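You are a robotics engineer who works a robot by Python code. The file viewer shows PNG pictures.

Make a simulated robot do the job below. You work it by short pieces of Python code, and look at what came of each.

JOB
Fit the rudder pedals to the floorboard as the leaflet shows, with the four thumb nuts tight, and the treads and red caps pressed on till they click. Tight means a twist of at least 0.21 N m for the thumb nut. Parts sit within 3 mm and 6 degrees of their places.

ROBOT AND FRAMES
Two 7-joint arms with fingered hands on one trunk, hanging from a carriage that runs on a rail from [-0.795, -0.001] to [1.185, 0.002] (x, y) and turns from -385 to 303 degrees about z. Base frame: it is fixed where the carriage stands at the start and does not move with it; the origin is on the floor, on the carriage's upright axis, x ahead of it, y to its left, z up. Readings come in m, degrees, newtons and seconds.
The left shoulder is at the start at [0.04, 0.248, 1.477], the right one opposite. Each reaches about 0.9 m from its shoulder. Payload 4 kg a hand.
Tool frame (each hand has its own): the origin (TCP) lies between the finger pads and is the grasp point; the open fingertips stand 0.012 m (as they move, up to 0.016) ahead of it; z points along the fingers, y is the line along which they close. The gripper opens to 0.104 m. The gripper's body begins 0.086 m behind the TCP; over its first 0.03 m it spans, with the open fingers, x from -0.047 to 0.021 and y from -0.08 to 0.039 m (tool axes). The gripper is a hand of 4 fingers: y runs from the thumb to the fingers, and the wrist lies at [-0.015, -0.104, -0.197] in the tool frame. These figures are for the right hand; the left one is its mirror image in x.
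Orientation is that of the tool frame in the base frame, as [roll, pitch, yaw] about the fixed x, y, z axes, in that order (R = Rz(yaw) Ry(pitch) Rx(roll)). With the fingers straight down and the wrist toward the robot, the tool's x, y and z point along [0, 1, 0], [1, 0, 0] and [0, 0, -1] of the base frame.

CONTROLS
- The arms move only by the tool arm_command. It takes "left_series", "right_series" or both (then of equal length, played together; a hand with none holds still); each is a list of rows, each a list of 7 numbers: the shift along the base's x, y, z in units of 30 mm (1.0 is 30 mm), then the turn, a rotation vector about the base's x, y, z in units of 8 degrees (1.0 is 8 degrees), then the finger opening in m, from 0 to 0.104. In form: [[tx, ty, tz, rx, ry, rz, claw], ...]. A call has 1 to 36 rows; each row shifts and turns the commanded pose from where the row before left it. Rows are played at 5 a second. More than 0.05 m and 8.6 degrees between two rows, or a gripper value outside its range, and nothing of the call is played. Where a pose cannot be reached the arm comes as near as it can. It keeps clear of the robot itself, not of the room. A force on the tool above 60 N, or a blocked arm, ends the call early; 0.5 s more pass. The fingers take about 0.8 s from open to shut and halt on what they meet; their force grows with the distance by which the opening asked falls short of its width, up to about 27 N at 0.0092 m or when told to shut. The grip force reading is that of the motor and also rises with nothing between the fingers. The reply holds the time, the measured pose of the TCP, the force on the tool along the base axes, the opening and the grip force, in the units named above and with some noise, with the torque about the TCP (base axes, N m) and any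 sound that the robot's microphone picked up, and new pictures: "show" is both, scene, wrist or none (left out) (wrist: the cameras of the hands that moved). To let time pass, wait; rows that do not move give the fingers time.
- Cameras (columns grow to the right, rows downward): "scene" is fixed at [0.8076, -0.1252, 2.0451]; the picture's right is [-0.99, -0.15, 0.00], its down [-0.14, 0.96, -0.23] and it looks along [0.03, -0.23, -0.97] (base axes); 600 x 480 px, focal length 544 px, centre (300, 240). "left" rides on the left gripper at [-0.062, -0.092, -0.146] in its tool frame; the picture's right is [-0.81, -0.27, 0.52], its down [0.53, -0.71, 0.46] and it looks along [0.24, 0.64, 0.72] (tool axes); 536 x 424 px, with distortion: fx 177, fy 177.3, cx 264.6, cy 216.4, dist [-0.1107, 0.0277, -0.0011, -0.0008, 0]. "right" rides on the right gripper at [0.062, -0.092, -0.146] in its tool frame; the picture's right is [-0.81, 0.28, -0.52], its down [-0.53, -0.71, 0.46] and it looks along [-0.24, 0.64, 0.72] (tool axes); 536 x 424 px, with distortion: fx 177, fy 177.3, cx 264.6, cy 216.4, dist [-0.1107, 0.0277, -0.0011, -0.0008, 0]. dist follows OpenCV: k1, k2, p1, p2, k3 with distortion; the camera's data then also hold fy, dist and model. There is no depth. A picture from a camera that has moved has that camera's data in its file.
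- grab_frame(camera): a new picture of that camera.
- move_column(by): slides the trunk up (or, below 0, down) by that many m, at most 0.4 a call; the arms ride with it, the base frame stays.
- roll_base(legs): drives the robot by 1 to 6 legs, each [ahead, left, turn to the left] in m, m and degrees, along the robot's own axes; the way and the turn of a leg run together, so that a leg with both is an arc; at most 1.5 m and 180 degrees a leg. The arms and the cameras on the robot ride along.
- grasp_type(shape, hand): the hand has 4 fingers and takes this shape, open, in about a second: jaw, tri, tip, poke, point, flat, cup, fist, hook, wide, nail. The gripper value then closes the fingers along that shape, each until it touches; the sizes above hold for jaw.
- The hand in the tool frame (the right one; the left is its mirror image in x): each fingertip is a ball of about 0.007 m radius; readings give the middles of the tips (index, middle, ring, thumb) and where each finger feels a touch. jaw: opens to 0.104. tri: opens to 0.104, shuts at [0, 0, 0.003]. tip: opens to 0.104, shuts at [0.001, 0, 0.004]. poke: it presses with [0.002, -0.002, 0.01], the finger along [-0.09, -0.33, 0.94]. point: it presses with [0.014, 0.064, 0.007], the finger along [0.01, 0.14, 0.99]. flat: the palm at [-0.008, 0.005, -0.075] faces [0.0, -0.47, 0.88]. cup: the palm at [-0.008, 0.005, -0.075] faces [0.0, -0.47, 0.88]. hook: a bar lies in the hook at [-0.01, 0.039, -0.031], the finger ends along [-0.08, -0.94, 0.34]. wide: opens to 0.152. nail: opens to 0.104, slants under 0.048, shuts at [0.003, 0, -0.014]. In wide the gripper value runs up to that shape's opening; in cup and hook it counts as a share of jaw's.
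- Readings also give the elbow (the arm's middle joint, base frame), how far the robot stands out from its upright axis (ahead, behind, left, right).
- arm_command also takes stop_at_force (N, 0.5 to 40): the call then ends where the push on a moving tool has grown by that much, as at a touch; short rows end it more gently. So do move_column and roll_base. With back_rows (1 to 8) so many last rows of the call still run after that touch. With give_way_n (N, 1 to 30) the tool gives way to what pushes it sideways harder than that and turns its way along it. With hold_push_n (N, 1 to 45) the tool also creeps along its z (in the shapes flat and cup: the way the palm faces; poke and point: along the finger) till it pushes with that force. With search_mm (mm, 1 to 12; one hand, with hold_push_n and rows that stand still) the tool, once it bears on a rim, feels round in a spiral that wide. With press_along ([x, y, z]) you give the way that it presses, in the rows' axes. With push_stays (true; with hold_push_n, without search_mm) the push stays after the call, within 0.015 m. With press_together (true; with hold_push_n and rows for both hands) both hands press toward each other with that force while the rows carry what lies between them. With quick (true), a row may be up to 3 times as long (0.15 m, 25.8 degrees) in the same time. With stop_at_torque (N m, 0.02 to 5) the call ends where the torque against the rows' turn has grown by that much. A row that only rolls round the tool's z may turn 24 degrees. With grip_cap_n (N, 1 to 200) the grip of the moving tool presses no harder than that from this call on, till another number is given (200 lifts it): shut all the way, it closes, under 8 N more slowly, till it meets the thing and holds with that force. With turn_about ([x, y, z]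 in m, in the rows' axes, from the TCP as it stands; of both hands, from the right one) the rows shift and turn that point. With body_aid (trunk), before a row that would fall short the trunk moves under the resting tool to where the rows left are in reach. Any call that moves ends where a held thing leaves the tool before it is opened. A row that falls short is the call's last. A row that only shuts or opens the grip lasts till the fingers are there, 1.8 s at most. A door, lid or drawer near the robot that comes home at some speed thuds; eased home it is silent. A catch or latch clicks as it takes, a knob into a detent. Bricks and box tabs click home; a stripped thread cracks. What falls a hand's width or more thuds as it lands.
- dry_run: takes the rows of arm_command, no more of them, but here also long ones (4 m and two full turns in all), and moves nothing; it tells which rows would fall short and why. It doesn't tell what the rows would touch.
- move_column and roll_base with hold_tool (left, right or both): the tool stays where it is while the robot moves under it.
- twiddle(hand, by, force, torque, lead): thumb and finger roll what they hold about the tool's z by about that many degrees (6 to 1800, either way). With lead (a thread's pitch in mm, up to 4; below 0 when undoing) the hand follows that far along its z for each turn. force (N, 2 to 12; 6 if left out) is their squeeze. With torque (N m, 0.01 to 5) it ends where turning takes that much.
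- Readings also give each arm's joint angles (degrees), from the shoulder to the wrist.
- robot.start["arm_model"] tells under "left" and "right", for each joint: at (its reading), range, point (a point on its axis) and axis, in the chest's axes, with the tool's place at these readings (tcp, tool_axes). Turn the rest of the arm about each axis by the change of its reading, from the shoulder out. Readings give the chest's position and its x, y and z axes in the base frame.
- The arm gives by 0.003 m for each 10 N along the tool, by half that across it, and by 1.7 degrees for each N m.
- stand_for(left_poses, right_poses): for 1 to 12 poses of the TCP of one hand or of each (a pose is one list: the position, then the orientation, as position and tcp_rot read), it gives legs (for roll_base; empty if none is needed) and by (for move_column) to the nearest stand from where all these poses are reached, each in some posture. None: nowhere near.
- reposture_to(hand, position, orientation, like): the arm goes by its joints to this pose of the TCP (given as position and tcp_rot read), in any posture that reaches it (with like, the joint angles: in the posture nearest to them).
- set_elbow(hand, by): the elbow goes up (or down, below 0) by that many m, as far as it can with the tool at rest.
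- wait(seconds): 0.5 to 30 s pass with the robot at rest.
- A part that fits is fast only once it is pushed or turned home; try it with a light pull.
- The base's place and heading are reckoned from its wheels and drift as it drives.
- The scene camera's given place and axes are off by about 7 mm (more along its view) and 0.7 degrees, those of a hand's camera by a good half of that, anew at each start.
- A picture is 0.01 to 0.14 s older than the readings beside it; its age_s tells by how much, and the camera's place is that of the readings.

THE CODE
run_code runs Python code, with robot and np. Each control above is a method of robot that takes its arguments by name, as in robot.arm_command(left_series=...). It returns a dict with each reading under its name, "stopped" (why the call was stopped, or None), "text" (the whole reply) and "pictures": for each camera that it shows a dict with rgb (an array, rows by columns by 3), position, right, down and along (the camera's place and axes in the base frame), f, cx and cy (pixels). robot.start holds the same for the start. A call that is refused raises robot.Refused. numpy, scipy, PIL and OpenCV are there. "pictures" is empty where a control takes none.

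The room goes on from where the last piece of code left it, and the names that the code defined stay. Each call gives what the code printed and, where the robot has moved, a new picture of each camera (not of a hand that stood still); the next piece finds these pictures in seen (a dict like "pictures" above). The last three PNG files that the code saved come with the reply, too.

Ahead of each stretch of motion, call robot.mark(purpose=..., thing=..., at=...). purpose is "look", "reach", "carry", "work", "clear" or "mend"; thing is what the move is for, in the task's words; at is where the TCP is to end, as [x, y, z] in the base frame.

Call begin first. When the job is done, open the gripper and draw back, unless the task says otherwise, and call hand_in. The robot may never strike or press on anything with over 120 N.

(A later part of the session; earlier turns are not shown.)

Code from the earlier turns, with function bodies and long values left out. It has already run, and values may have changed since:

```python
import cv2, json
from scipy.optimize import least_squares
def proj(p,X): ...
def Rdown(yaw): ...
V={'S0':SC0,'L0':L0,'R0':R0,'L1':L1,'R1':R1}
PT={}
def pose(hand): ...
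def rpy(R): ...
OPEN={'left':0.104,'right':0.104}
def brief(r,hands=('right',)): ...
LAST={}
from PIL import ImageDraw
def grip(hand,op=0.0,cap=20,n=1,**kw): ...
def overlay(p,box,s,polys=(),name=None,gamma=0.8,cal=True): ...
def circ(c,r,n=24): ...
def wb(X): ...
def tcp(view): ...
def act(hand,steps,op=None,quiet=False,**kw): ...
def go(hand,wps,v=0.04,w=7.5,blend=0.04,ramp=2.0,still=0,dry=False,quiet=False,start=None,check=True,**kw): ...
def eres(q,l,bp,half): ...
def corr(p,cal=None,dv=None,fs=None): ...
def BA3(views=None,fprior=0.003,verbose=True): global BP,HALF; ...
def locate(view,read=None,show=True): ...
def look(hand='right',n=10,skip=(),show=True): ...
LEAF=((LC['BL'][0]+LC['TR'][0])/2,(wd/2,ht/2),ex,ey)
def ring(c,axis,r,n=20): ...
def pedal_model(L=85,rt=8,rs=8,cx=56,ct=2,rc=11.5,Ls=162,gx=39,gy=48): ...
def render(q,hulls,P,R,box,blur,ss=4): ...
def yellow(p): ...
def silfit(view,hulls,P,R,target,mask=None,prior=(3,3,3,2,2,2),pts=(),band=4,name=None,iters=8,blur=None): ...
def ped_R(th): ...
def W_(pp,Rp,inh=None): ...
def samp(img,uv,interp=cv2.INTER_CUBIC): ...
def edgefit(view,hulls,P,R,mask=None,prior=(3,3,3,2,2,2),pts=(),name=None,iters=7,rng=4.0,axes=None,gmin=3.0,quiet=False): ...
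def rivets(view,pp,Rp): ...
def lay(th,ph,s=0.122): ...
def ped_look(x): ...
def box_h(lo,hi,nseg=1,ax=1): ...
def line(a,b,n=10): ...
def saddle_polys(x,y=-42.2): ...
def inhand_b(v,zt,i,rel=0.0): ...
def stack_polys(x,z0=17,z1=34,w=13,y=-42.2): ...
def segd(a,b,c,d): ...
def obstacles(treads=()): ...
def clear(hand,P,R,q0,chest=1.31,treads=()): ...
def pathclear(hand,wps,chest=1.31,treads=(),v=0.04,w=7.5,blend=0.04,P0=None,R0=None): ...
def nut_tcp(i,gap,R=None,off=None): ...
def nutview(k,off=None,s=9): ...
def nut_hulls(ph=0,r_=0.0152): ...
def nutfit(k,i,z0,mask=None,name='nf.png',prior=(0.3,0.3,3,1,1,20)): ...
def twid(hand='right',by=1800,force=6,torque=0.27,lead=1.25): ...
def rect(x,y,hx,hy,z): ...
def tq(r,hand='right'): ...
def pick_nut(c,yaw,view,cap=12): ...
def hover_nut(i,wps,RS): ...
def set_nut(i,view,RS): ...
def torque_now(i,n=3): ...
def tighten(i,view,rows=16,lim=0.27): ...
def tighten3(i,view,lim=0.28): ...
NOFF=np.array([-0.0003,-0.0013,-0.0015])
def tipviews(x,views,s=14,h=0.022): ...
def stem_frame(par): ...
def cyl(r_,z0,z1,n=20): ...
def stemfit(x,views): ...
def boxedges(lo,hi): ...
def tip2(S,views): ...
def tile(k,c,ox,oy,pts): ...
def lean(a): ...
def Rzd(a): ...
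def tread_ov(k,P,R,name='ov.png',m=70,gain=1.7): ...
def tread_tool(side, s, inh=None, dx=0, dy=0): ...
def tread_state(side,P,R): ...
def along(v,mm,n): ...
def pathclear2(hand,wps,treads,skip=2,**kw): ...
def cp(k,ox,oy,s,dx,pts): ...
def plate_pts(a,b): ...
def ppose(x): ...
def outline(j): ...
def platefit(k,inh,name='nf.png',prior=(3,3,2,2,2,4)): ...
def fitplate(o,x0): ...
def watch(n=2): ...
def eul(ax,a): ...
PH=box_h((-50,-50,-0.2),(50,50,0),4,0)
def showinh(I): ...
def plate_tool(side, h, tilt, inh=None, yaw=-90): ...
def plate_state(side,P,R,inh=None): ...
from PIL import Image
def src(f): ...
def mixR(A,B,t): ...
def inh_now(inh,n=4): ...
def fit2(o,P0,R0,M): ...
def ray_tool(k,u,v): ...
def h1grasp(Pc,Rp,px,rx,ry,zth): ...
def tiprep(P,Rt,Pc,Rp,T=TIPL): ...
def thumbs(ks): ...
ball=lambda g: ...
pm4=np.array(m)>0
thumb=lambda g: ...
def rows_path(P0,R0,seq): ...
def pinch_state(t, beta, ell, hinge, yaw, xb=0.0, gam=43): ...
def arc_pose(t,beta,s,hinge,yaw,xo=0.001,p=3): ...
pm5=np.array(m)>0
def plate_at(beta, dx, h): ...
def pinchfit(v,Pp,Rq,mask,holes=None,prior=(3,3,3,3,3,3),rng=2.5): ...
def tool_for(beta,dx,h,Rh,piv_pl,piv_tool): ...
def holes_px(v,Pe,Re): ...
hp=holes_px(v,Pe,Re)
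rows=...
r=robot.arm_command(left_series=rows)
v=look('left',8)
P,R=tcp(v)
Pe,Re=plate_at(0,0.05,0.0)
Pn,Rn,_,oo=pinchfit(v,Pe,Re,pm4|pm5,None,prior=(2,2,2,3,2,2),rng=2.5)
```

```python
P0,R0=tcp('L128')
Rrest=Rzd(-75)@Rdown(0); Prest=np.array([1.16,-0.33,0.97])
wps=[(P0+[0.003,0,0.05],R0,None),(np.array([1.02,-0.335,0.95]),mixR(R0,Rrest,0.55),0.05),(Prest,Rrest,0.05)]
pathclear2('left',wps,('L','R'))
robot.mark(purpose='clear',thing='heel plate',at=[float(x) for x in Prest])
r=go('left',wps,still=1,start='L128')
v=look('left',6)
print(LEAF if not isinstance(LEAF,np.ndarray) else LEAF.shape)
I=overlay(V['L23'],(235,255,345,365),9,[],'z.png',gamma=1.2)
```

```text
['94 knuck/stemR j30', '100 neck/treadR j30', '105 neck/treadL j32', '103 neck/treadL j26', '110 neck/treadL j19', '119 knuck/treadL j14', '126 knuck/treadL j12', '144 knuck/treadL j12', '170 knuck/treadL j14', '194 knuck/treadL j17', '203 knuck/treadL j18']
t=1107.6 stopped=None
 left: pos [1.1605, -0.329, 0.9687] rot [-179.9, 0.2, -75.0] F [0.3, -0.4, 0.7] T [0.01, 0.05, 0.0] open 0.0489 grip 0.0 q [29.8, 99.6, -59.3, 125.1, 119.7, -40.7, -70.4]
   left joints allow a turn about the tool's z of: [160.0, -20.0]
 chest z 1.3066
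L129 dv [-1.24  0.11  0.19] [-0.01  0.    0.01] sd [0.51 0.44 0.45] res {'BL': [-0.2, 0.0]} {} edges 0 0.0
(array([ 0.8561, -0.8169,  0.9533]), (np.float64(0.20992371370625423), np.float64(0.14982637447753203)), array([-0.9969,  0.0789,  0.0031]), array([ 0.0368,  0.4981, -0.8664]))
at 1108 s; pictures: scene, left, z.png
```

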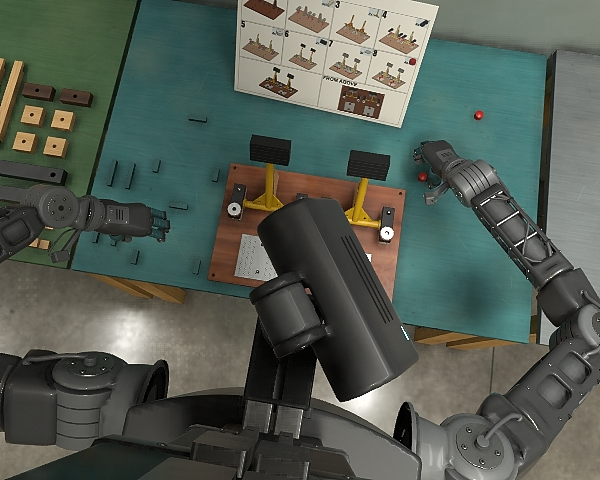

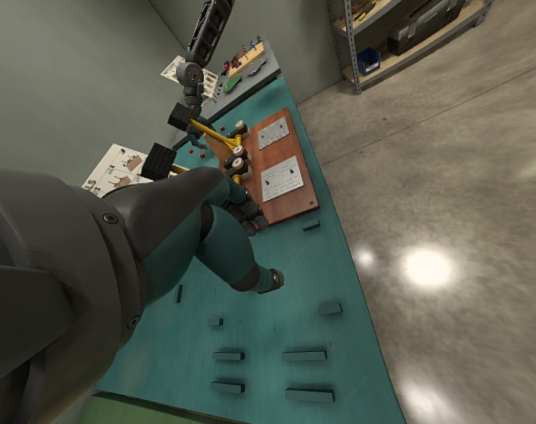

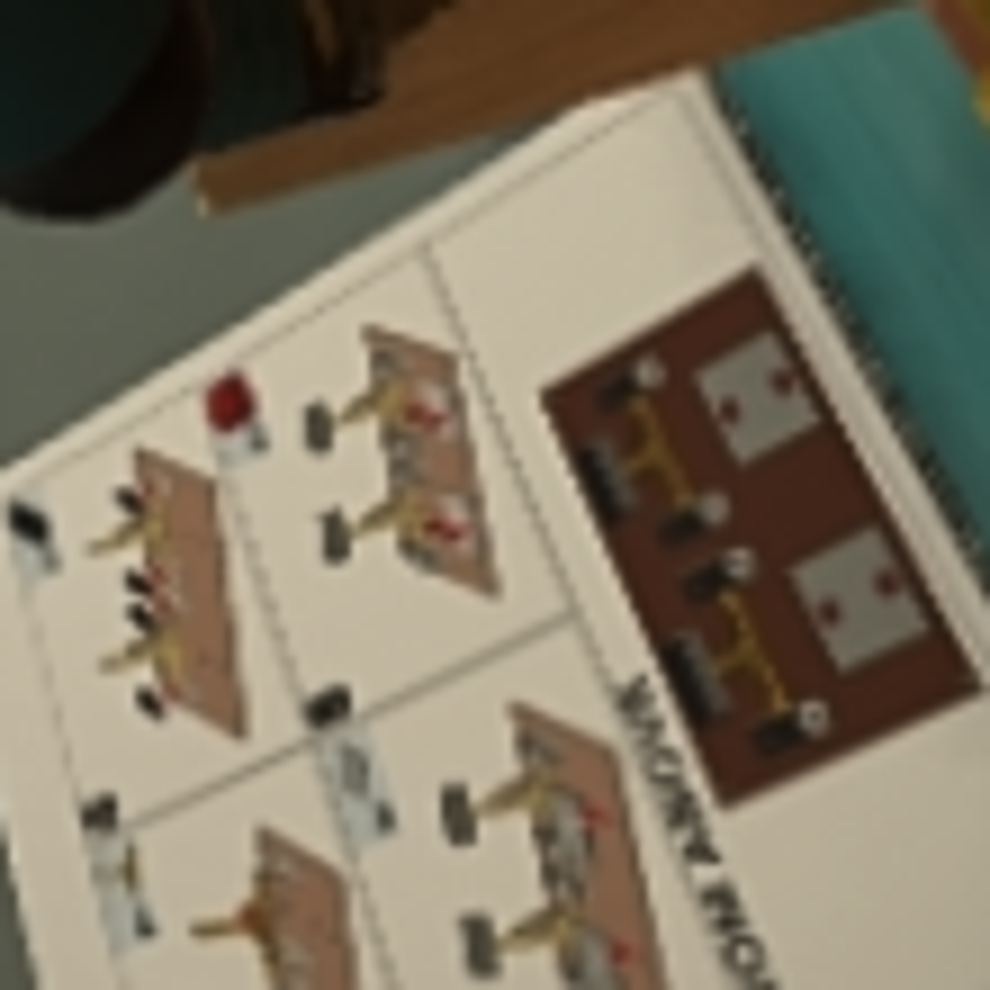

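```python
v=look('right',12); P,R=tcp(v); print(P.round(4),rpy(R)); print(LAST['r']['right_fingertips'])
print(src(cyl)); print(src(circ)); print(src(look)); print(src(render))
Image.fromarray(np.clip(V[v]['rgb'],0,255).astype(np.uint8)).resize((1072,848),Image.LANCZOS).save('r.png')
ims=[]
for n_ in ('r1','r2','r3','r4'):
    uv=proj(corr(V[v]),PT[n_]); print(n_,PT[n_],uv.round(1)); x0,y0=int(uv[0])-18,int(uv[1])-18
    ims.append(overlay(V[v],(x0,y0,x0+36,y0+36),12,[PT[n_]]))
W=Image.new('RGB',(432*2,432*2))
for i,I in enumerate(ims): W.paste(I,((i%2)*432,(i//2)*432))
W.save('z.png')
```

```text
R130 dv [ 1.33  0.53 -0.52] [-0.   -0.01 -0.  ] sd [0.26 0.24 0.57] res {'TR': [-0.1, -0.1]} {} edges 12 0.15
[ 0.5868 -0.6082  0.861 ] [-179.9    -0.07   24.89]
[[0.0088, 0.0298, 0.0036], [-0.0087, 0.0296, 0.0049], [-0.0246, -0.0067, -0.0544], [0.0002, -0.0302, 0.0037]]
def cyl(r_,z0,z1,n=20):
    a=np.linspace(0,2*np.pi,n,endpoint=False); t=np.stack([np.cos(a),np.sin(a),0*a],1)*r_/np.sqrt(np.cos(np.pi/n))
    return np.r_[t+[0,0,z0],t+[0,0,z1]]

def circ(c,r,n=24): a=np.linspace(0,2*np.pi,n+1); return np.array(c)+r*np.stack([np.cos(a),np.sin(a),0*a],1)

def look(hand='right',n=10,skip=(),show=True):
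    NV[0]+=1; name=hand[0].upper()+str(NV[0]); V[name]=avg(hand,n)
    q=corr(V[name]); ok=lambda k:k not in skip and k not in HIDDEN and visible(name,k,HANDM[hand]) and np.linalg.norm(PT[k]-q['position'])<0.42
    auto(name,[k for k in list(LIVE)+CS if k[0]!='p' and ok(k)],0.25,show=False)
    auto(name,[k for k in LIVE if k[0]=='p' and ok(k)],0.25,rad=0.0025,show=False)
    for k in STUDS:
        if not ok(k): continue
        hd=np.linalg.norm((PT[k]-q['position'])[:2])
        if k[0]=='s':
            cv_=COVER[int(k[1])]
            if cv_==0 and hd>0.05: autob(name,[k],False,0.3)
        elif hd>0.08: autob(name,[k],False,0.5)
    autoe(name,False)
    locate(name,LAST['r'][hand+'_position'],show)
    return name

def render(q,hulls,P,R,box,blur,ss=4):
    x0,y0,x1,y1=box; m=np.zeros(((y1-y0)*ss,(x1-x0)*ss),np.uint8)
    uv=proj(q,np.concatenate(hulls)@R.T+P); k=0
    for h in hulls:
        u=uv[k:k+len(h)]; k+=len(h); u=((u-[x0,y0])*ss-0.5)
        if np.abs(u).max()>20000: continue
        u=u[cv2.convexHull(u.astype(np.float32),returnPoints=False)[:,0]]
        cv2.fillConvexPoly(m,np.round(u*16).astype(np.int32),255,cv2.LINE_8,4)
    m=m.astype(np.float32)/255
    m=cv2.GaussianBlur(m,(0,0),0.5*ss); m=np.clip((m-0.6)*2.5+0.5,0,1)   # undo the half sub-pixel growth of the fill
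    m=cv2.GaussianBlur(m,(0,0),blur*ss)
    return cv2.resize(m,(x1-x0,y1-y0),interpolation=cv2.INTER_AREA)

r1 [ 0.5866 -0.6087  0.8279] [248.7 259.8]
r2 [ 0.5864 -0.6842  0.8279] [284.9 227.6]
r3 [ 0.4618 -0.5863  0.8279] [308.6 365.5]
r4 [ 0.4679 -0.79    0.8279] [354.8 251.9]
at 1108 s; pictures: r.png, z.png
```

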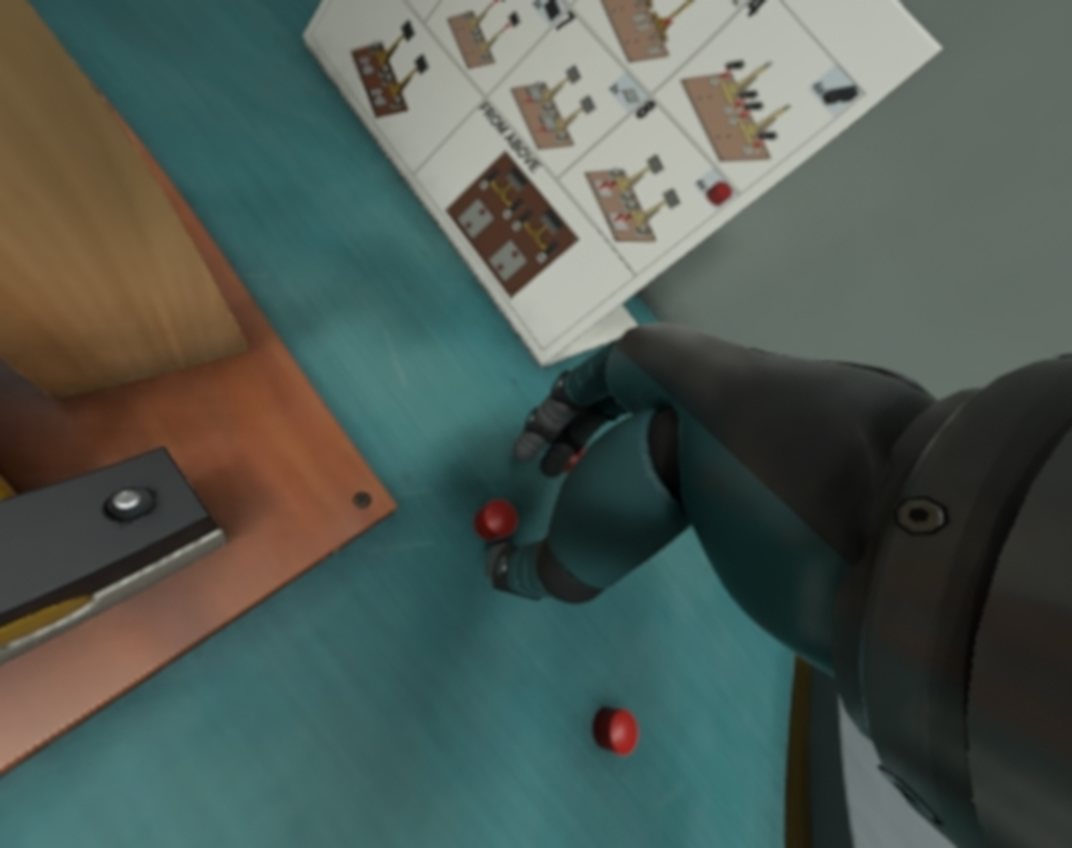

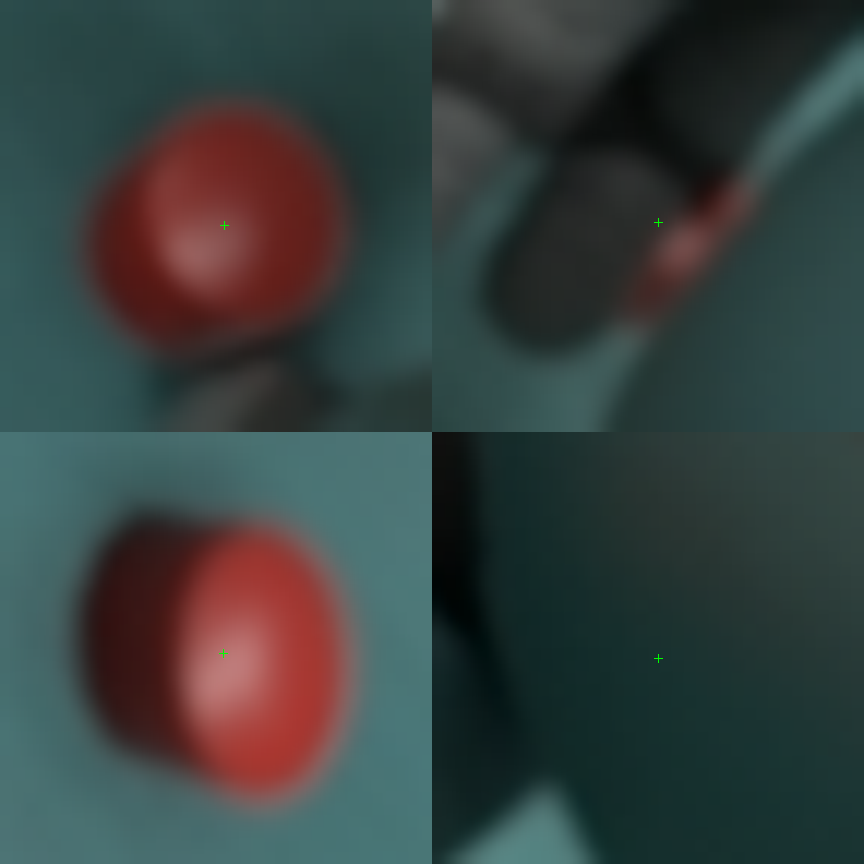

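```python
def caphull(r_,h,d):
    pts=[cyl(r_,0,h,28)]
    for a in (25,50,70):
        pts.append(cyl(r_*np.cos(np.radians(a)),h,h+d*np.sin(np.radians(a)),28))
    pts.append([[0,0,h+d]]); return [np.concatenate(pts)]
def redmap(v,box):
    x0,y0,x1,y1=box; im=np.asarray(V[v]['rgb'],float)[y0:y1,x0:x1]
    return (im[...,0]-im[...,1])/(im[...,0]+im[...,1]+20)
def capimg(v,c,dims,R_=np.eye(3),s=14,half=18):
    q=corr(V[v]); uv=proj(q,c+R_[:,2]*0.007); x0,y0=int(uv[0])-half,int(uv[1])-half
    r_,h,d=dims; f=lambda z:(circ([0,0,z],r_)@R_.T+c)
    return overlay(V[v],(x0,y0,x0+2*half,y0+2*half),s,[f(0),f(h),c+R_[:,2]*(h+d)],gamma=0.7)
def capsil(v,c,dims,R_=np.eye(3),mask=None,free_dims=False,fixz=True,half=20):
    # outline by strongest colour edge along rays, fitted to the hull's outline
    q=corr(V[v]); img=np.asarray(V[v]['rgb'],float); ch=(img[...,0]-img[...,1])/(img[...,0]+img[...,1]+20)
    x=np.r_[0,0,0,np.array(dims)*1000]
    def outl(x,ang,u0):
        H=caphull(*(x[3:]/1000))[0]@R_.T+c+x[:3]/1000; u=proj(q,H); u=u[cv2.convexHull(u.astype(np.float32),returnPoints=False)[:,0]]-u0
        a=np.arctan2(u[:,1],u[:,0]); k=np.argsort(a); u=u[k]; a=a[k]; j=np.searchsorted(a,ang)%len(a); p1,p0=u[j],u[j-1]; d=np.c_[np.cos(ang),np.sin(ang)]; e=p1-p0
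        return (p0[:,0]*e[:,1]-p0[:,1]*e[:,0])/(d[:,0]*e[:,1]-d[:,1]*e[:,0])
    ang=np.linspace(-np.pi,np.pi,72,endpoint=False)+0.01; ss=np.arange(-4,4.01,0.25)
    for it in range(3):
        u0=proj(q,c+x[:3]/1000+R_[:,2]*0.007); r0=outl(x,ang,u0); d=np.c_[np.cos(ang),np.sin(ang)]
        pf=samp(img,u0+(r0[:,None]+ss)[:,:,None]*d[:,None]); ins=pf[:,5:8].mean(1); out=pf[:,-5:-2].mean(1); e=ins-out
        al=((pf-out[:,None])*e[:,None]).sum(2)/(e*e).sum(1)[:,None]
        rr=r0+ss[6]+np.clip(al[:,6:-3],0,1).sum(1)*0.25-0.125
        red=lambda p:(p[:,0]-p[:,1])/(p[:,0]+p[:,1]+20)
        ok=(red(ins)-red(out)>0.2)&(np.linalg.norm(e,axis=1)>25)
        if mask is not None:
            pp=(u0+(rr+2)[:,None]*d).astype(int); ok&=~mask[pp[:,1],pp[:,0]]
        pr=np.r_[5,5,0.01 if fixz else 1.5,[3,3,3] if free_dims else [0.01]*3]; x00=np.r_[0,0,0,np.array(dims)*1000]
        s_=least_squares(lambda x:np.r_[((outl(x,ang,u0)-rr)/0.3)[ok],(x-x00)/pr],x,loss='soft_l1'); x=s_.x
    res=(outl(x,ang,u0)-rr)[ok]; print(v,'base',(c+x[:3]/1000).round(4),'dims',x[3:].round(1),'n',ok.sum(),'rms',np.sqrt(np.mean(res**2)).round(2))
    return c+x[:3]/1000,x[3:]/1000
ims=[]
for n_ in ('r1','r3'):
    c=np.array([*PT[n_][:2],0.8202]); c,dm=capsil('R130',c,(0.010,0.012,0.003),free_dims=True); ims.append(capimg('R130',c,dm))
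W=Image.new('RGB',(504*2,504))
for i,I in enumerate(ims): W.paste(I,(i*504,0))
W.save('z.png')
```

```text
R130 base [ 0.5866 -0.6078  0.8202] dims [ 9.7 14.1  3. ] n 72 rms 0.21
R130 base [ 0.4627 -0.5862  0.8202] dims [ 9.7 13.5  2.8] n 72 rms 0.09
at 1108 s; pictures: z.png
```

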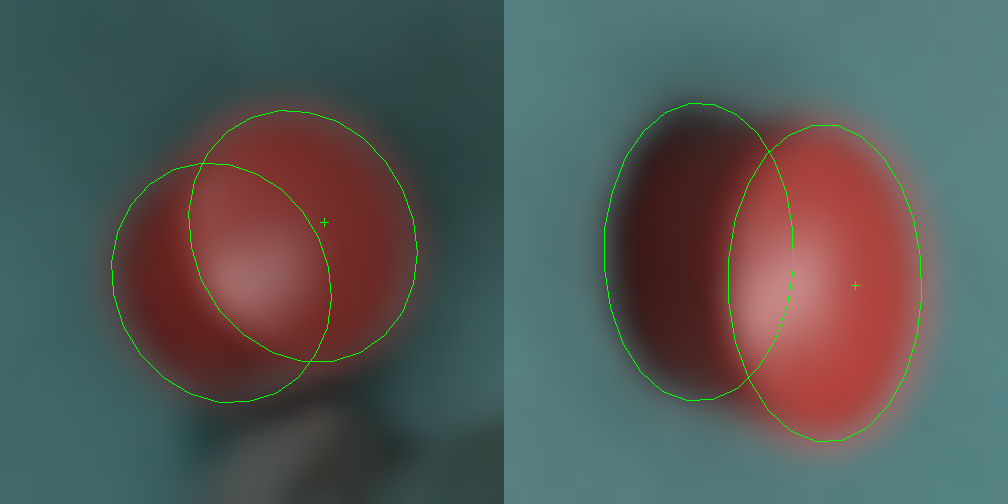

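```python
CAPD=(0.0098,0.0138,0.003)
q0=LAST['r']['right_joint angles']
for n_ in ('pinL1','pinL2','pinR1','pinR2','r1','r2','r3','r4'):
    out=[]
    for yw in (0,25,45,65):
        Pq=np.array([*PT[n_][:2],0.849 if n_[0]=='p' else 0.834])
        q,e,el,oo,mg=clear('right',Pq,Rzd(yw)@Rdown(0),q0,1.306,('L','R')); out.append('%d: e%.0f j%d %dmm %s'%(yw,e*1000,mg,oo[0][0]*1000,oo[0][1]))
    print(n_,out)
print(NOFF)
```

```text
pinL1 ['0: e0 j26 29mm fing/stemL', '25: e0 j35 34mm fing/stemL', '45: e0 j39 43mm fing/stemL', '65: e0 j41 49mm knuck/stemL']
pinL2 ['0: e0 j22 93mm fing/stemL', '25: e0 j34 97mm fing/stemL', '45: e0 j32 104mm knuck/stemL', '65: e0 j34 108mm knuck/stemL']
pinR1 ['0: e0 j21 29mm fing/stemR', '25: e0 j21 34mm fing/stemR', '45: e0 j23 43mm fing/stemR', '65: e0 j27 49mm knuck/stemR']
pinR2 ['0: e0 j14 93mm fing/stemR', '25: e0 j13 97mm fing/stemR', '45: e0 j14 104mm knuck/stemR', '65: e0 j18 108mm knuck/stemR']
r1 ['0: e0 j59 20mm cam/treadR', '25: e0 j63 63mm cam/treadR', '45: e0 j64 98mm cam/treadR', '65: e0 j57 109mm knuck/treadR']
r2 ['0: e0 j53 35mm cam/treadR', '25: e0 j54 63mm cam/treadR', '45: e0 j43 98mm cam/treadR', '65: e0 j8 135mm cam/treadR']
r3 ['0: e0 j57 139mm cam/treadR', '25: e0 j65 185mm cam/treadR', '45: e0 j67 203mm knuck/treadR', '65: e0 j51 196mm knuck/treadR']
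r4 ['0: e54 j1 167mm fore/treadR', '25: e74 j1 191mm fore/treadR', '45: e93 j17 190mm fore/treadR', '65: e114 j1 214mm fore/treadR']
[-0.0003 -0.0013 -0.0015]
at 1108 s; pictures: none, as the robot has not moved
```

```python
CAP={'r1':np.array([0.5866,-0.6078,0.8202]),'r3':np.array([0.4627,-0.5862,0.8202]),'r2':np.array([0.5866,-0.6835,0.8202]),'r4':np.array([0.4682,-0.7895,0.8202])}
Rc25=Rzd(25)@Rdown(0)
def cap_tool(base,R_): return base-R_@np.array([0,-0.0013,0.0138])
Pg=cap_tool(CAP['r1'],Rc25); print(Pg)
robot.mark(purpose='reach',thing='red cap',at=[float(x) for x in Pg])
r=go('right',[(Pg+[0,0,0.01],Rc25,0.036),(Pg,Rc25,0.034)],v=0.008,blend=0.005,still=1,start='R130',stop_at_force=4)
r=grip('right',0.0,15,2)
v=look('right',8); P,R=tcp(v); print(P.round(4),rpy(R),'err',((P-Pg)*1000).round(1))
capimg(v,CAP['r1'],CAPD,half=28,s=14).save('z.png')
```

```text
[ 0.5871 -0.609   0.834 ]
t=1109.4 stopped=None
 right: pos [0.587, -0.6089, 0.8345] rot [180.0, -0.1, 24.8] F [0.2, 0.4, -0.5] T [0.02, -0.04, 0.0] open 0.035 grip 0.1 q [53.1, 46.0, -79.2, 80.3, 55.5, -34.1, 18.5]
   right joints allow a turn about the tool's z of: [140.0, -10.0]
 chest z 1.3066
t=1110.9 stopped=None
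 right: pos [0.5866, -0.6089, 0.8346] rot [180.0, 0.0, 24.8] F [0.1, 0.3, 0.5] T [0.01, -0.04, 0.01] open 0.0111 grip 10.3 q [53.1, 46.0, -79.2, 80.3, 55.5, -34.1, 18.5]
   left_mean force: [0.04, 0.19, 0.09]
   right_mean force: [0.06, 0.2, -0.03]
   right_touch: [[0.0056, 0.0069, 0.0035], [-0.0047, 0.0064, 0.0048], -, [0.0014, -0.0103, 0.0023]]
   right joints allow a turn about the tool's z of: [140.0, -10.0]
 chest z 1.3065
[[0.0096, 0.0109, 0.0042], [-0.0083, 0.0103, 0.0037], [-0.0252, -0.0066, -0.0585], [0.0002, -0.0173, 0.0028]]
R131 dv [ 0.03  0.06 -0.03] [0.   0.01 0.03] sd [0.22 0.23 0.46] res {'TR': [0.1, -0.0]} {} edges 9 0.2
[ 0.5865 -0.6083  0.8343] [179.94  -0.05  24.77] err [-0.6  0.6  0.3]
at 1111 s; pictures: scene, right, z.png
```

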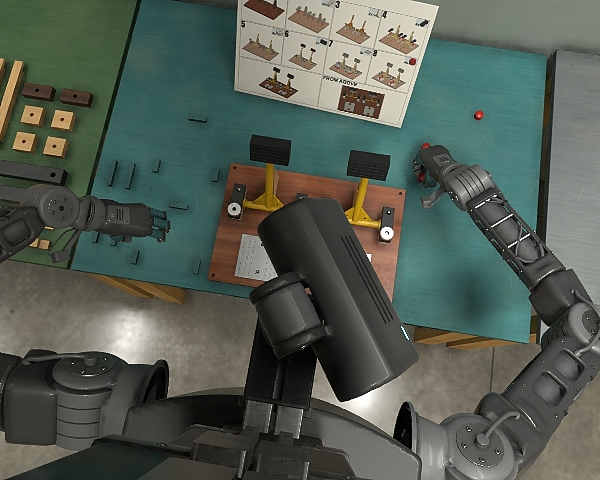

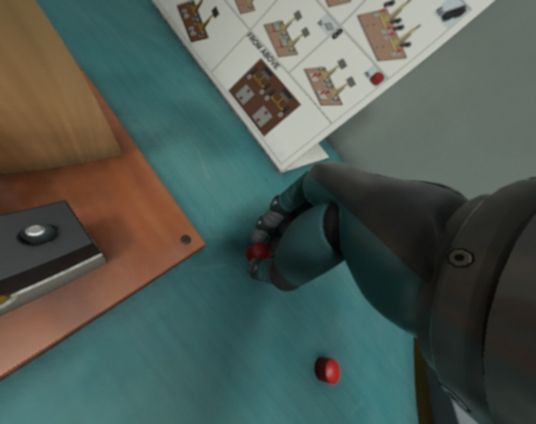

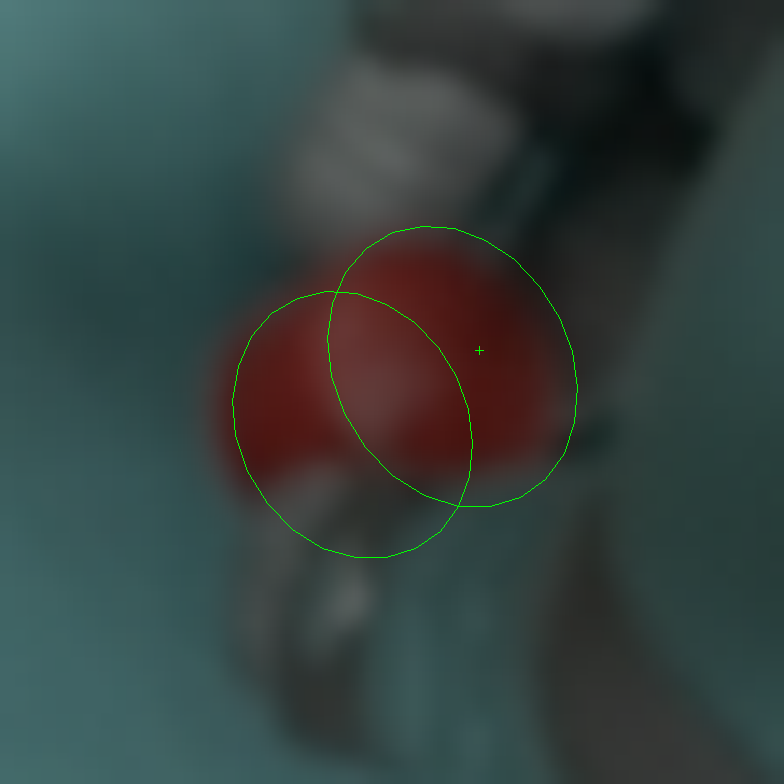

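```python
def tri_centre(tips):
    a=np.array([tips[0][:2],tips[1][:2],tips[3][:2]]); A=2*(a[1:]-a[0]); b=(a[1:]**2).sum(1)-(a[0]**2).sum(); c=np.linalg.solve(A,b); return c,np.linalg.norm(a[0]-c)
print(tri_centre(r['right_fingertips']))
P,R=tcp('R131')
m=Image.new('L',(536,424),0); ImageDraw.Draw(m).polygon([(244,259),(254,256),(262,258),(272,256),(300,290),(244,290)],fill=255); cm=np.array(m)>0
c,_=capsil('R131',CAP['r1']+[0.0005,0.001,0],CAPD,mask=cm); INC=R.T@(c-P); print('cap base in tool',(INC*1000).round(1))
Rc35=Rzd(30)@Rdown(0)
def pin_tool(pin,h,inc,R_=Rc35): return np.array([*PT[pin][:2],0.8446+h])-R_@inc
Ph=pin_tool('pinL1',0.006,INC)
wps=[(P+[0,0.005,0.06],Rc25,None),(np.array([0.61,-0.365,0.915]),Rc25,None),(np.array([Ph[0]-0.01,-0.365,0.905]),Rc35,None),(Ph,Rc35,None)]
pathclear2('right',wps,('L','R'))
go('right',wps,dry=True,start='R131')
```

```text
(array([ 0.0011, -0.0019]), np.float64(0.015401321412445866))
R131 base [ 0.5872 -0.6061  0.8202] dims [ 9.8 13.8  3. ] n 37 rms 0.2
cap base in tool [ 1.5 -1.8 14.1]
['61 cam/treadR j61', '58 cam/treadR j57', '68 cam/treadR j50', '61 knuck/treadR j41', '52 knuck/treadR j33', '55 knuck/treadR j25', '70 knuck/treadR j18', '93 knuck/treadR j12', '103 knuck/treadR j8', '86 fing/stemR j7', '71 fing/stemR j8', '70 fing/stemR j10', '85 fing/stemR j13', '97 knuck/treadR j17', '88 fing/stemL j21', '70 fing/stemL j26', '60 fing/stemL j32', '42 fing/stemL j36', '36 fing/stemL j36']
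19 every row is in reach
right fingertips at the last pose, as now bent (base frame): [[0.945, -0.39, 0.86], [0.93, -0.397, 0.86], [0.907, -0.391, 0.922], [0.924, -0.37, 0.861]]
at 1111 s; pictures: scene
```

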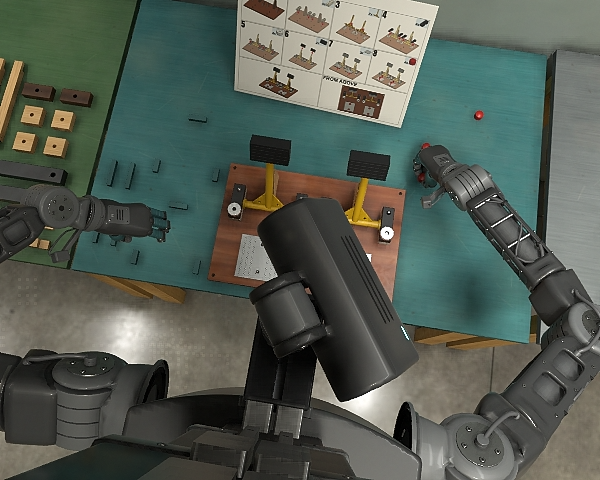

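```python
wps=[(P+[0,0.005,0.055],Rc25,None),(np.array([0.605,-0.37,0.905]),Rc25,None),(np.array([Ph[0]-0.01,-0.372,0.893]),Rc35,None),(Ph,Rc35,None)]
robot.mark(purpose='carry',thing='red cap',at=[float(x) for x in Ph])
r=go('right',wps,still=2,start='R131'); print(r['right_fingertips'],tri_centre(r['right_fingertips']))
def capcheck(pin,inc,n=10):
    v=look('right',n); P,R=tcp(v)
    c,_=capsil(v,P+R@inc,CAPD,R_=R,mask=cm); inc2=R.T@(c-P)
    e=(c-np.array([*PT[pin][:2],0.8446]))*1000; print('tcp',P.round(4),rpy(R),'cap in tool',(inc2*1000).round(1),'base vs pin tip',e.round(1))
    q=corr(V[v]); uv=proj(q,c); x0,y0=int(uv[0])-32,int(uv[1])-30; f=lambda z:(circ([0,0,z],CAPD[0])@R_up(R).T+c)
    pc=np.array([*PT[pin][:2],0.8346])
    overlay(V[v],(x0,y0,x0+64,y0+60),13,[f(0),f(CAPD[1]),circ(pc,0.00375),circ(pc+[0,0,0.007],0.003)],'z.png',gamma=0.7)
    return v,inc2,e
R_up=lambda R:R@Rdown(0).T
_cs=capsil
def capsil_t(v,c,R,**kw): return _cs(v,c,CAPD,R_=R_up(R),**kw)
def capcheck(pin,inc,n=10):
    v=look('right',n); P,R=tcp(v)
    c,_=capsil_t(v,P+R@inc,R,mask=cm); inc2=R.T@(c-P)
    e=(c-np.array([*PT[pin][:2],0.8446]))*1000; print('tcp',P.round(4),rpy(R),'cap in tool',(inc2*1000).round(1),'base vs pin tip',e.round(1))
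    q=corr(V[v]); uv=proj(q,c); x0,y0=int(uv[0])-32,int(uv[1])-30; f=lambda z:(circ([0,0,z],CAPD[0])@R_up(R).T+c)
    pc=np.array([*PT[pin][:2],0.8346])
    overlay(V[v],(x0,y0,x0+64,y0+60),13,[f(0),f(CAPD[1]),circ(pc,0.00375),circ(pc+[0,0,0.007],0.003)],'z.png',gamma=0.7)
    return v,inc2,e
v,INC2,e=capcheck('pinL1',INC)
```

```text
t=1115.2 stopped=None
 right: pos [0.9321, -0.385, 0.8652] rot [-179.8, 0.3, 30.2] F [0.0, -0.4, -0.2] T [0.01, 0.02, 0.01] open 0.0111 grip 15.1 q [41.6, 15.4, -84.5, 104.5, 11.8, -72.5, 59.1]
   left_mean force: [-0.23, 0.09, 0.09]
   right_mean force: [0.04, -0.18, -0.35]
   right_touch: [[0.0065, 0.007, 0.0033], [-0.0063, 0.0063, 0.0037], -, [0.0003, -0.0098, 0.0022]]
   right joints allow a turn about the tool's z of: [70.0, -220.0]
 chest z 1.3063
[[0.0072, 0.0103, 0.0045], [-0.0092, 0.0089, 0.0042], [-0.0254, -0.0053, -0.0659], [0.0007, -0.0159, 0.0027]] (array([-0.    , -0.0018]), np.float64(0.014105007390839626))
R132 dv [ 1.32  0.21 -0.37] [-0.   -0.01  0.04] sd [0.27 0.13 0.3 ] res {'BL': [-0.7, 0.6]} {} edges 15 0.19
R132 base [ 0.932  -0.3845  0.851 ] dims [ 9.8 13.8  3. ] n 41 rms 0.34
tcp [ 0.9319 -0.3861  0.8651] [-179.88    0.13   30.19] cap in tool [ 0.9 -1.3 14.1] base vs pin tip [ 0.5 -2.2  6.4]
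at 1115 s; pictures: scene, right, z.png
```

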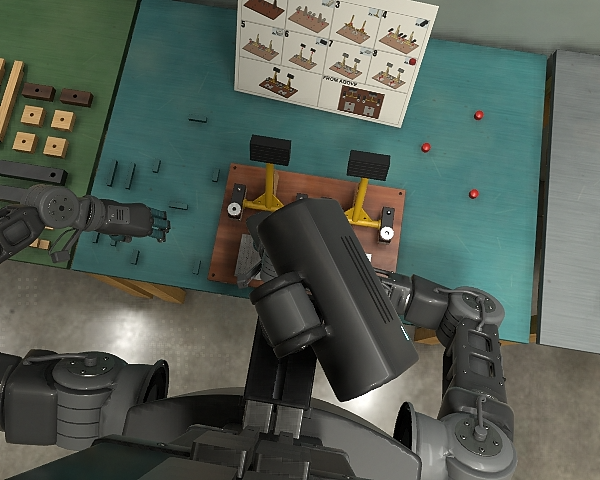

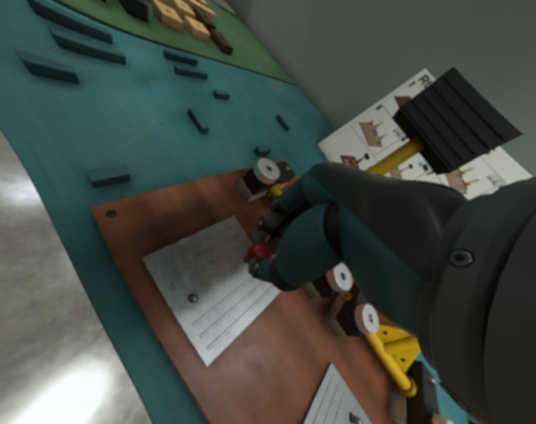

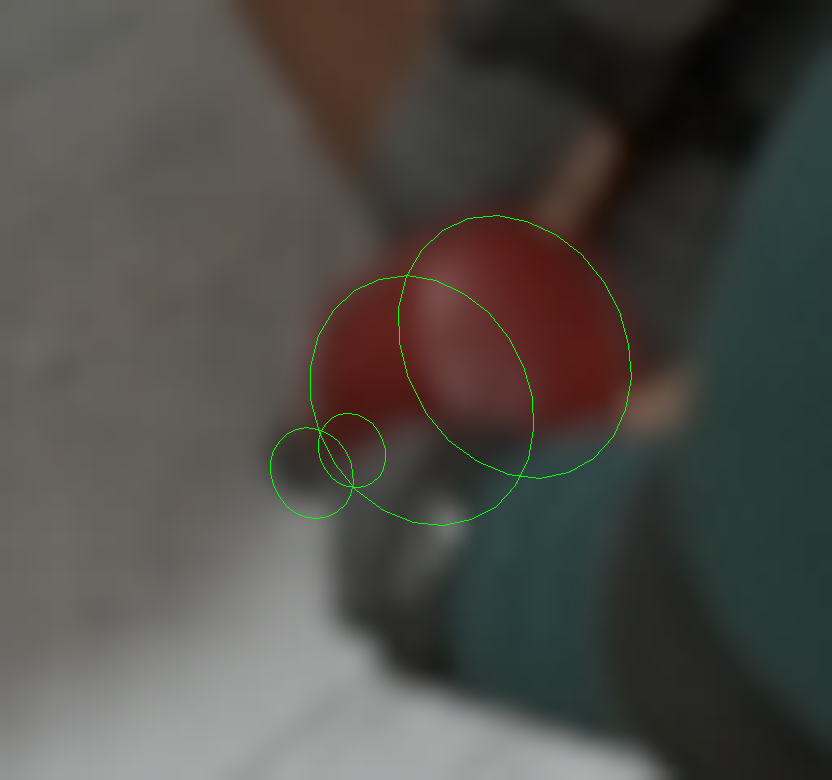

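```python
def pinimg(v,pin,s=22):
    pc=np.array([*PT[pin][:2],0.8346]); uv=proj(corr(V[v]),pc+[0,0,0.004]); x0,y0=int(uv[0])-11,int(uv[1])-11
    return overlay(V[v],(x0,y0,x0+22,y0+22),s,[circ(pc,0.00375),circ(pc+[0,0,0.007],0.003),pc+[0,0,0.010]],gamma=0.8)
W=Image.new('RGB',(484*2,484*2))
for i,(vv,pn) in enumerate([('R132','pinL2'),('R132','pinL1'),('L128','pinL2'),('L128','pinL1')]): W.paste(pinimg(vv,pn),((i%2)*484,(i//2)*484))
W.save('z.png')
Pe,Re=plate_at(0,0.05,0.0)
m=Image.new('L',(536,424),0); ImageDraw.Draw(m).polygon([(240,262),(250,225),(300,170),(536,170),(536,424),(400,330),(300,296),(262,292),(244,278)],fill=255); rm=np.array(m)>0
for vv,mk in (('R132',rm),('L128',pm4|pm5)):
    Pn,Rn=edgefit(vv,PH,Pe,Re,mk,(2,2,0.01,0.01,0.01,2),[],name='nf.png' if vv[0]=='R' else None,rng=2,axes=Re); print(vv,wb(Pn).round(2),rpy(Rn))
```

```text
fit [-0.12  1.21  0.    0.   -0.    0.03] sd [0.05 0.04 0.01 0.01 0.01 0.06] mad 0.15 bias 0.01 n 293
R132 [101.21  75.92   4.  ] [  0.    -0.   -89.88]
fit [ 0.48  0.26  0.    0.   -0.   -0.07] sd [0.06 0.08 0.01 0.01 0.01 0.11] mad 0.14 bias 0.14 n 214
L128 [100.26  75.32   4.  ] [  0.    -0.   -89.98]
at 1115 s; pictures: z.png, nf.png
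```

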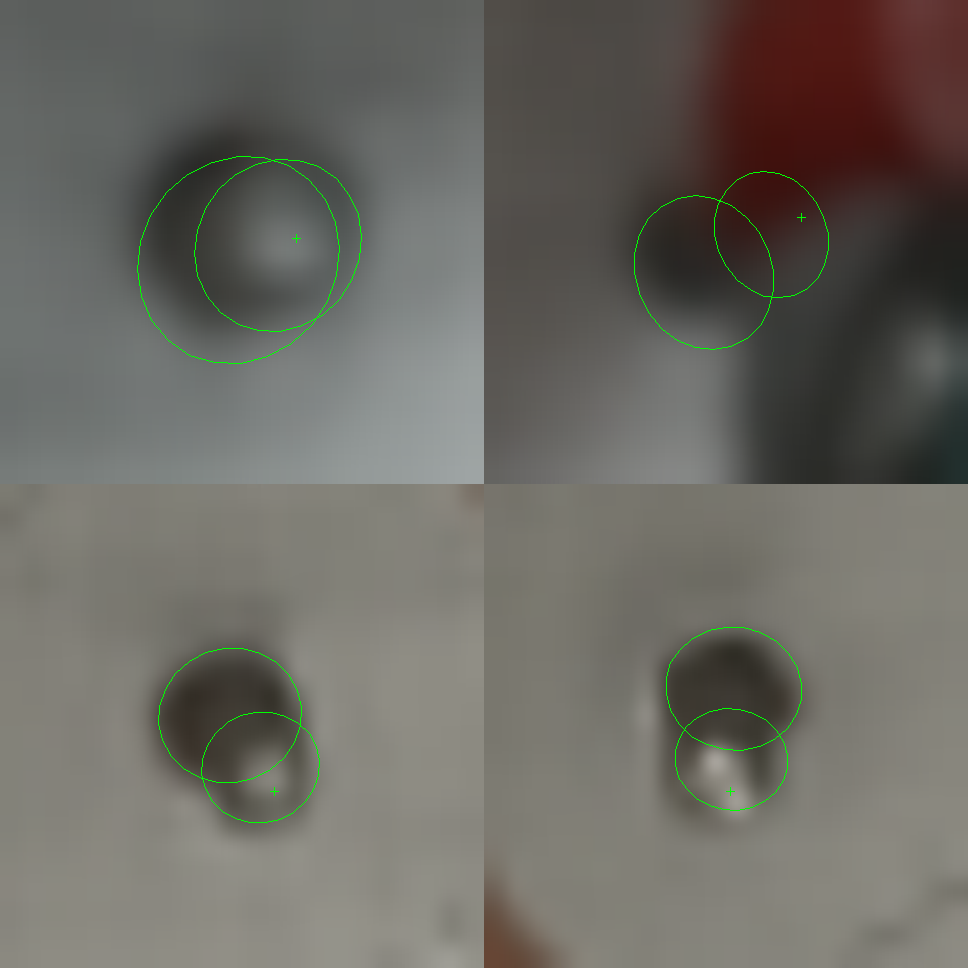

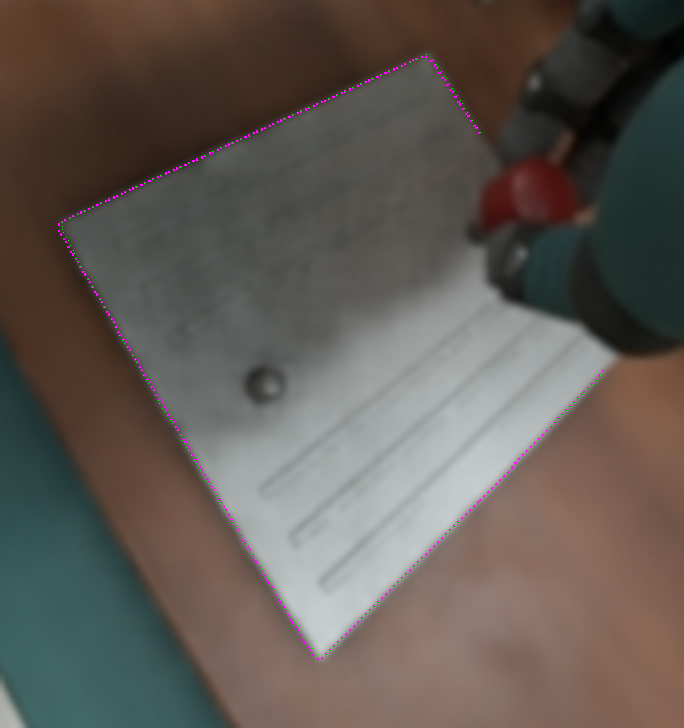

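```python
P,R=tcp('R132')
robot.mark(purpose='carry',thing='red cap',at=[float(x) for x in P+[0.0003,0.0025,-0.0164]])
r=act('right',[(0.15,1.25,-1.5),(0.15,1.25,-2.0),(0,0,-2)]+[(0,0,-2)]*6+[(0,0,0)],stop_at_force=4); print(r['right_fingertips'])
v,INC3,e=capcheck('pinL1',INC2)
Pn,Rn=edgefit(v,PH,Pe,Re,rm,(2,2,0.01,0.01,0.01,2),[],rng=2,axes=Re); print(wb(Pn).round(2))
```

```text
t=1117.8 stopped=stopped in row 10 (right hand): the force on the tool changed by as much as was asked; the commanded pose now lies on the row's line, as far along as the tool got
 right: pos [0.9309, -0.385, 0.8495] rot [-179.9, 0.3, 30.2] F [-0.5, 0.4, 1.9] T [-0.03, 0.02, 0.01] open 0.0111 grip 14.7 q [40.4, 15.3, -85.1, 102.7, 10.3, -70.7, 59.4]
   right_touch: [[0.0057, 0.0067, 0.0023], [-0.0055, 0.0063, 0.0051], -, [-0.0011, -0.0115, 0.0018]]
   right joints allow a turn about the tool's z of: [70.0, -210.0]
   stopped in row 10 (right hand): the force on the tool changed by as much as was asked; the commanded pose now lies on the row's line, as far along as the tool got
 chest z 1.3063
[[0.0089, 0.0102, 0.0036], [-0.0092, 0.0089, 0.0042], [-0.0254, -0.0053, -0.0659], [-0.0012, -0.0161, 0.0023]]
R133 dv [ 0.6  -0.46  0.7 ] [-0.   -0.01  0.01] sd [0.35 0.21 0.49] res {'BL': [0.0, 0.4]} {} edges 7 0.14
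R133 base [ 0.9312 -0.383   0.8357] dims [ 9.8 13.8  3. ] n 39 rms 0.37
tcp [ 0.9315 -0.3838  0.8498] [-179.79    0.11   30.24] cap in tool [ 0.2 -0.9 14.1] base vs pin tip [-0.2 -0.7 -8.9]
fit [-0.55  0.71  0.   -0.    0.    0.12] sd [0.04 0.04 0.01 0.01 0.01 0.06] mad 0.31 bias 0.24 n 305
[100.71  76.35   4.  ]
at 1118 s; pictures: scene, right, z.png
```

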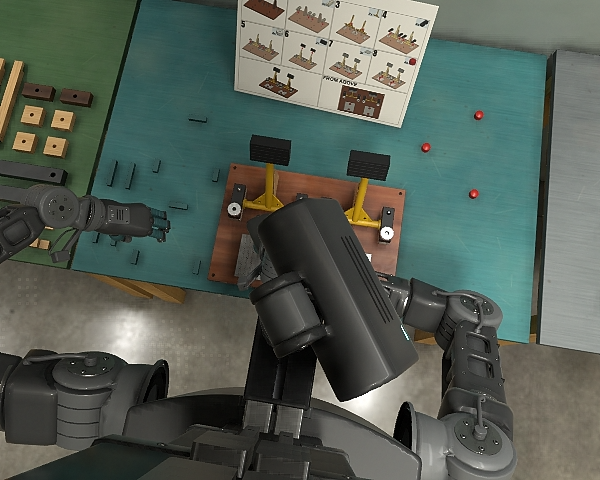

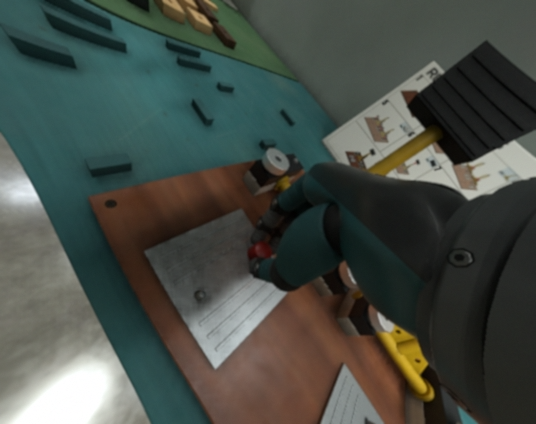

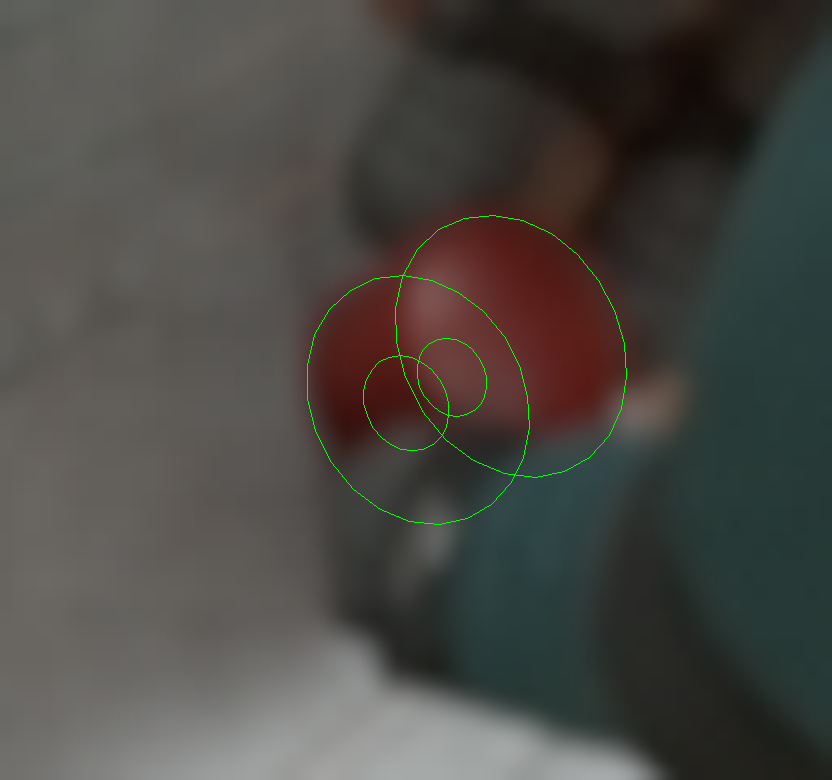

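```python
P,R=tcp('R133')
robot.mark(purpose='work',thing='red cap',at=[float(x) for x in P+[0,0,-0.0012]])
r=act('right',[(0,0,-2)]*5+[(0,0,0)],stop_at_force=12); print(r['right_fingertips']); print([l for l in r['text'].split('\n') if 'heard' in l or 'sound' in l])
```

```text
t=1119.3 stopped=stopped in row 5 (right hand): the force on the tool changed by as much as was asked; the commanded pose now lies on the row's line, as far along as the tool got
 right: pos [0.9312, -0.3843, 0.8481] rot [-179.9, 0.4, 30.3] F [-0.6, 0.1, 1.3] T [-0.08, -0.01, 0.04] open 0.011 grip 15.0 q [40.1, 15.2, -85.0, 102.5, 10.1, -70.5, 59.2]
   right_touch: [[0.006, 0.0058, 0.0023], [-0.0051, 0.0062, 0.0069], -, [0.0003, -0.0103, 0.0011]]
   right joints allow a turn about the tool's z of: [70.0, -210.0]
   heard: snap
   stopped in row 5 (right hand): the force on the tool changed by as much as was asked; the commanded pose now lies on the row's line, as far along as the tool got
 chest z 1.3062
[[0.0089, 0.0102, 0.0036], [-0.0094, 0.0081, 0.003], [-0.0254, -0.0053, -0.0659], [-0.0001, -0.0152, 0.0024]]
['heard: snap']
at 1119 s; pictures: scene
```

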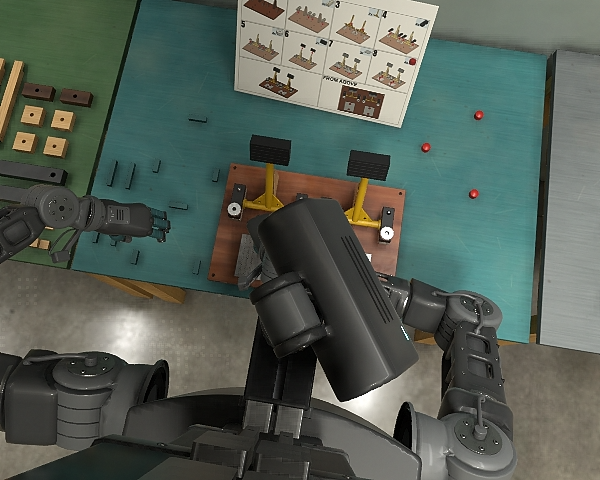

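```python
P,R=pose('right')
robot.mark(purpose='work',thing='red cap',at=[float(x) for x in P+[0,0,0.0005]])
r=act('right',[(0,0,1.7),(0,0,1.7),(0,0,0),(0,0,0),(0,0,0)]); print(r['right_fingertips'])
```

```text
t=1120.4 stopped=None
 right: pos [0.9321, -0.385, 0.849] rot [-179.9, 0.4, 30.3] F [-1.1, -1.4, -5.3] T [-0.07, 0.01, 0.01] open 0.0109 grip 15.3 q [40.1, 15.2, -85.0, 102.6, 10.0, -70.7, 59.2]
   left_mean force: [-0.2, 0.2, -0.33]
   right_mean force: [-1.09, -1.7, -4.15]
   right_touch: [[0.0061, 0.0074, 0.002], [-0.0046, 0.0059, 0.0084], -, [0.0014, -0.0114, 0.0004]]
   right joints allow a turn about the tool's z of: [70.0, -210.0]
 chest z 1.3063
[[0.0093, 0.0101, 0.0039], [-0.0089, 0.0087, 0.004], [-0.0254, -0.0053, -0.0659], [-0.001, -0.0163, 0.0017]]
at 1120 s; pictures: scene
```

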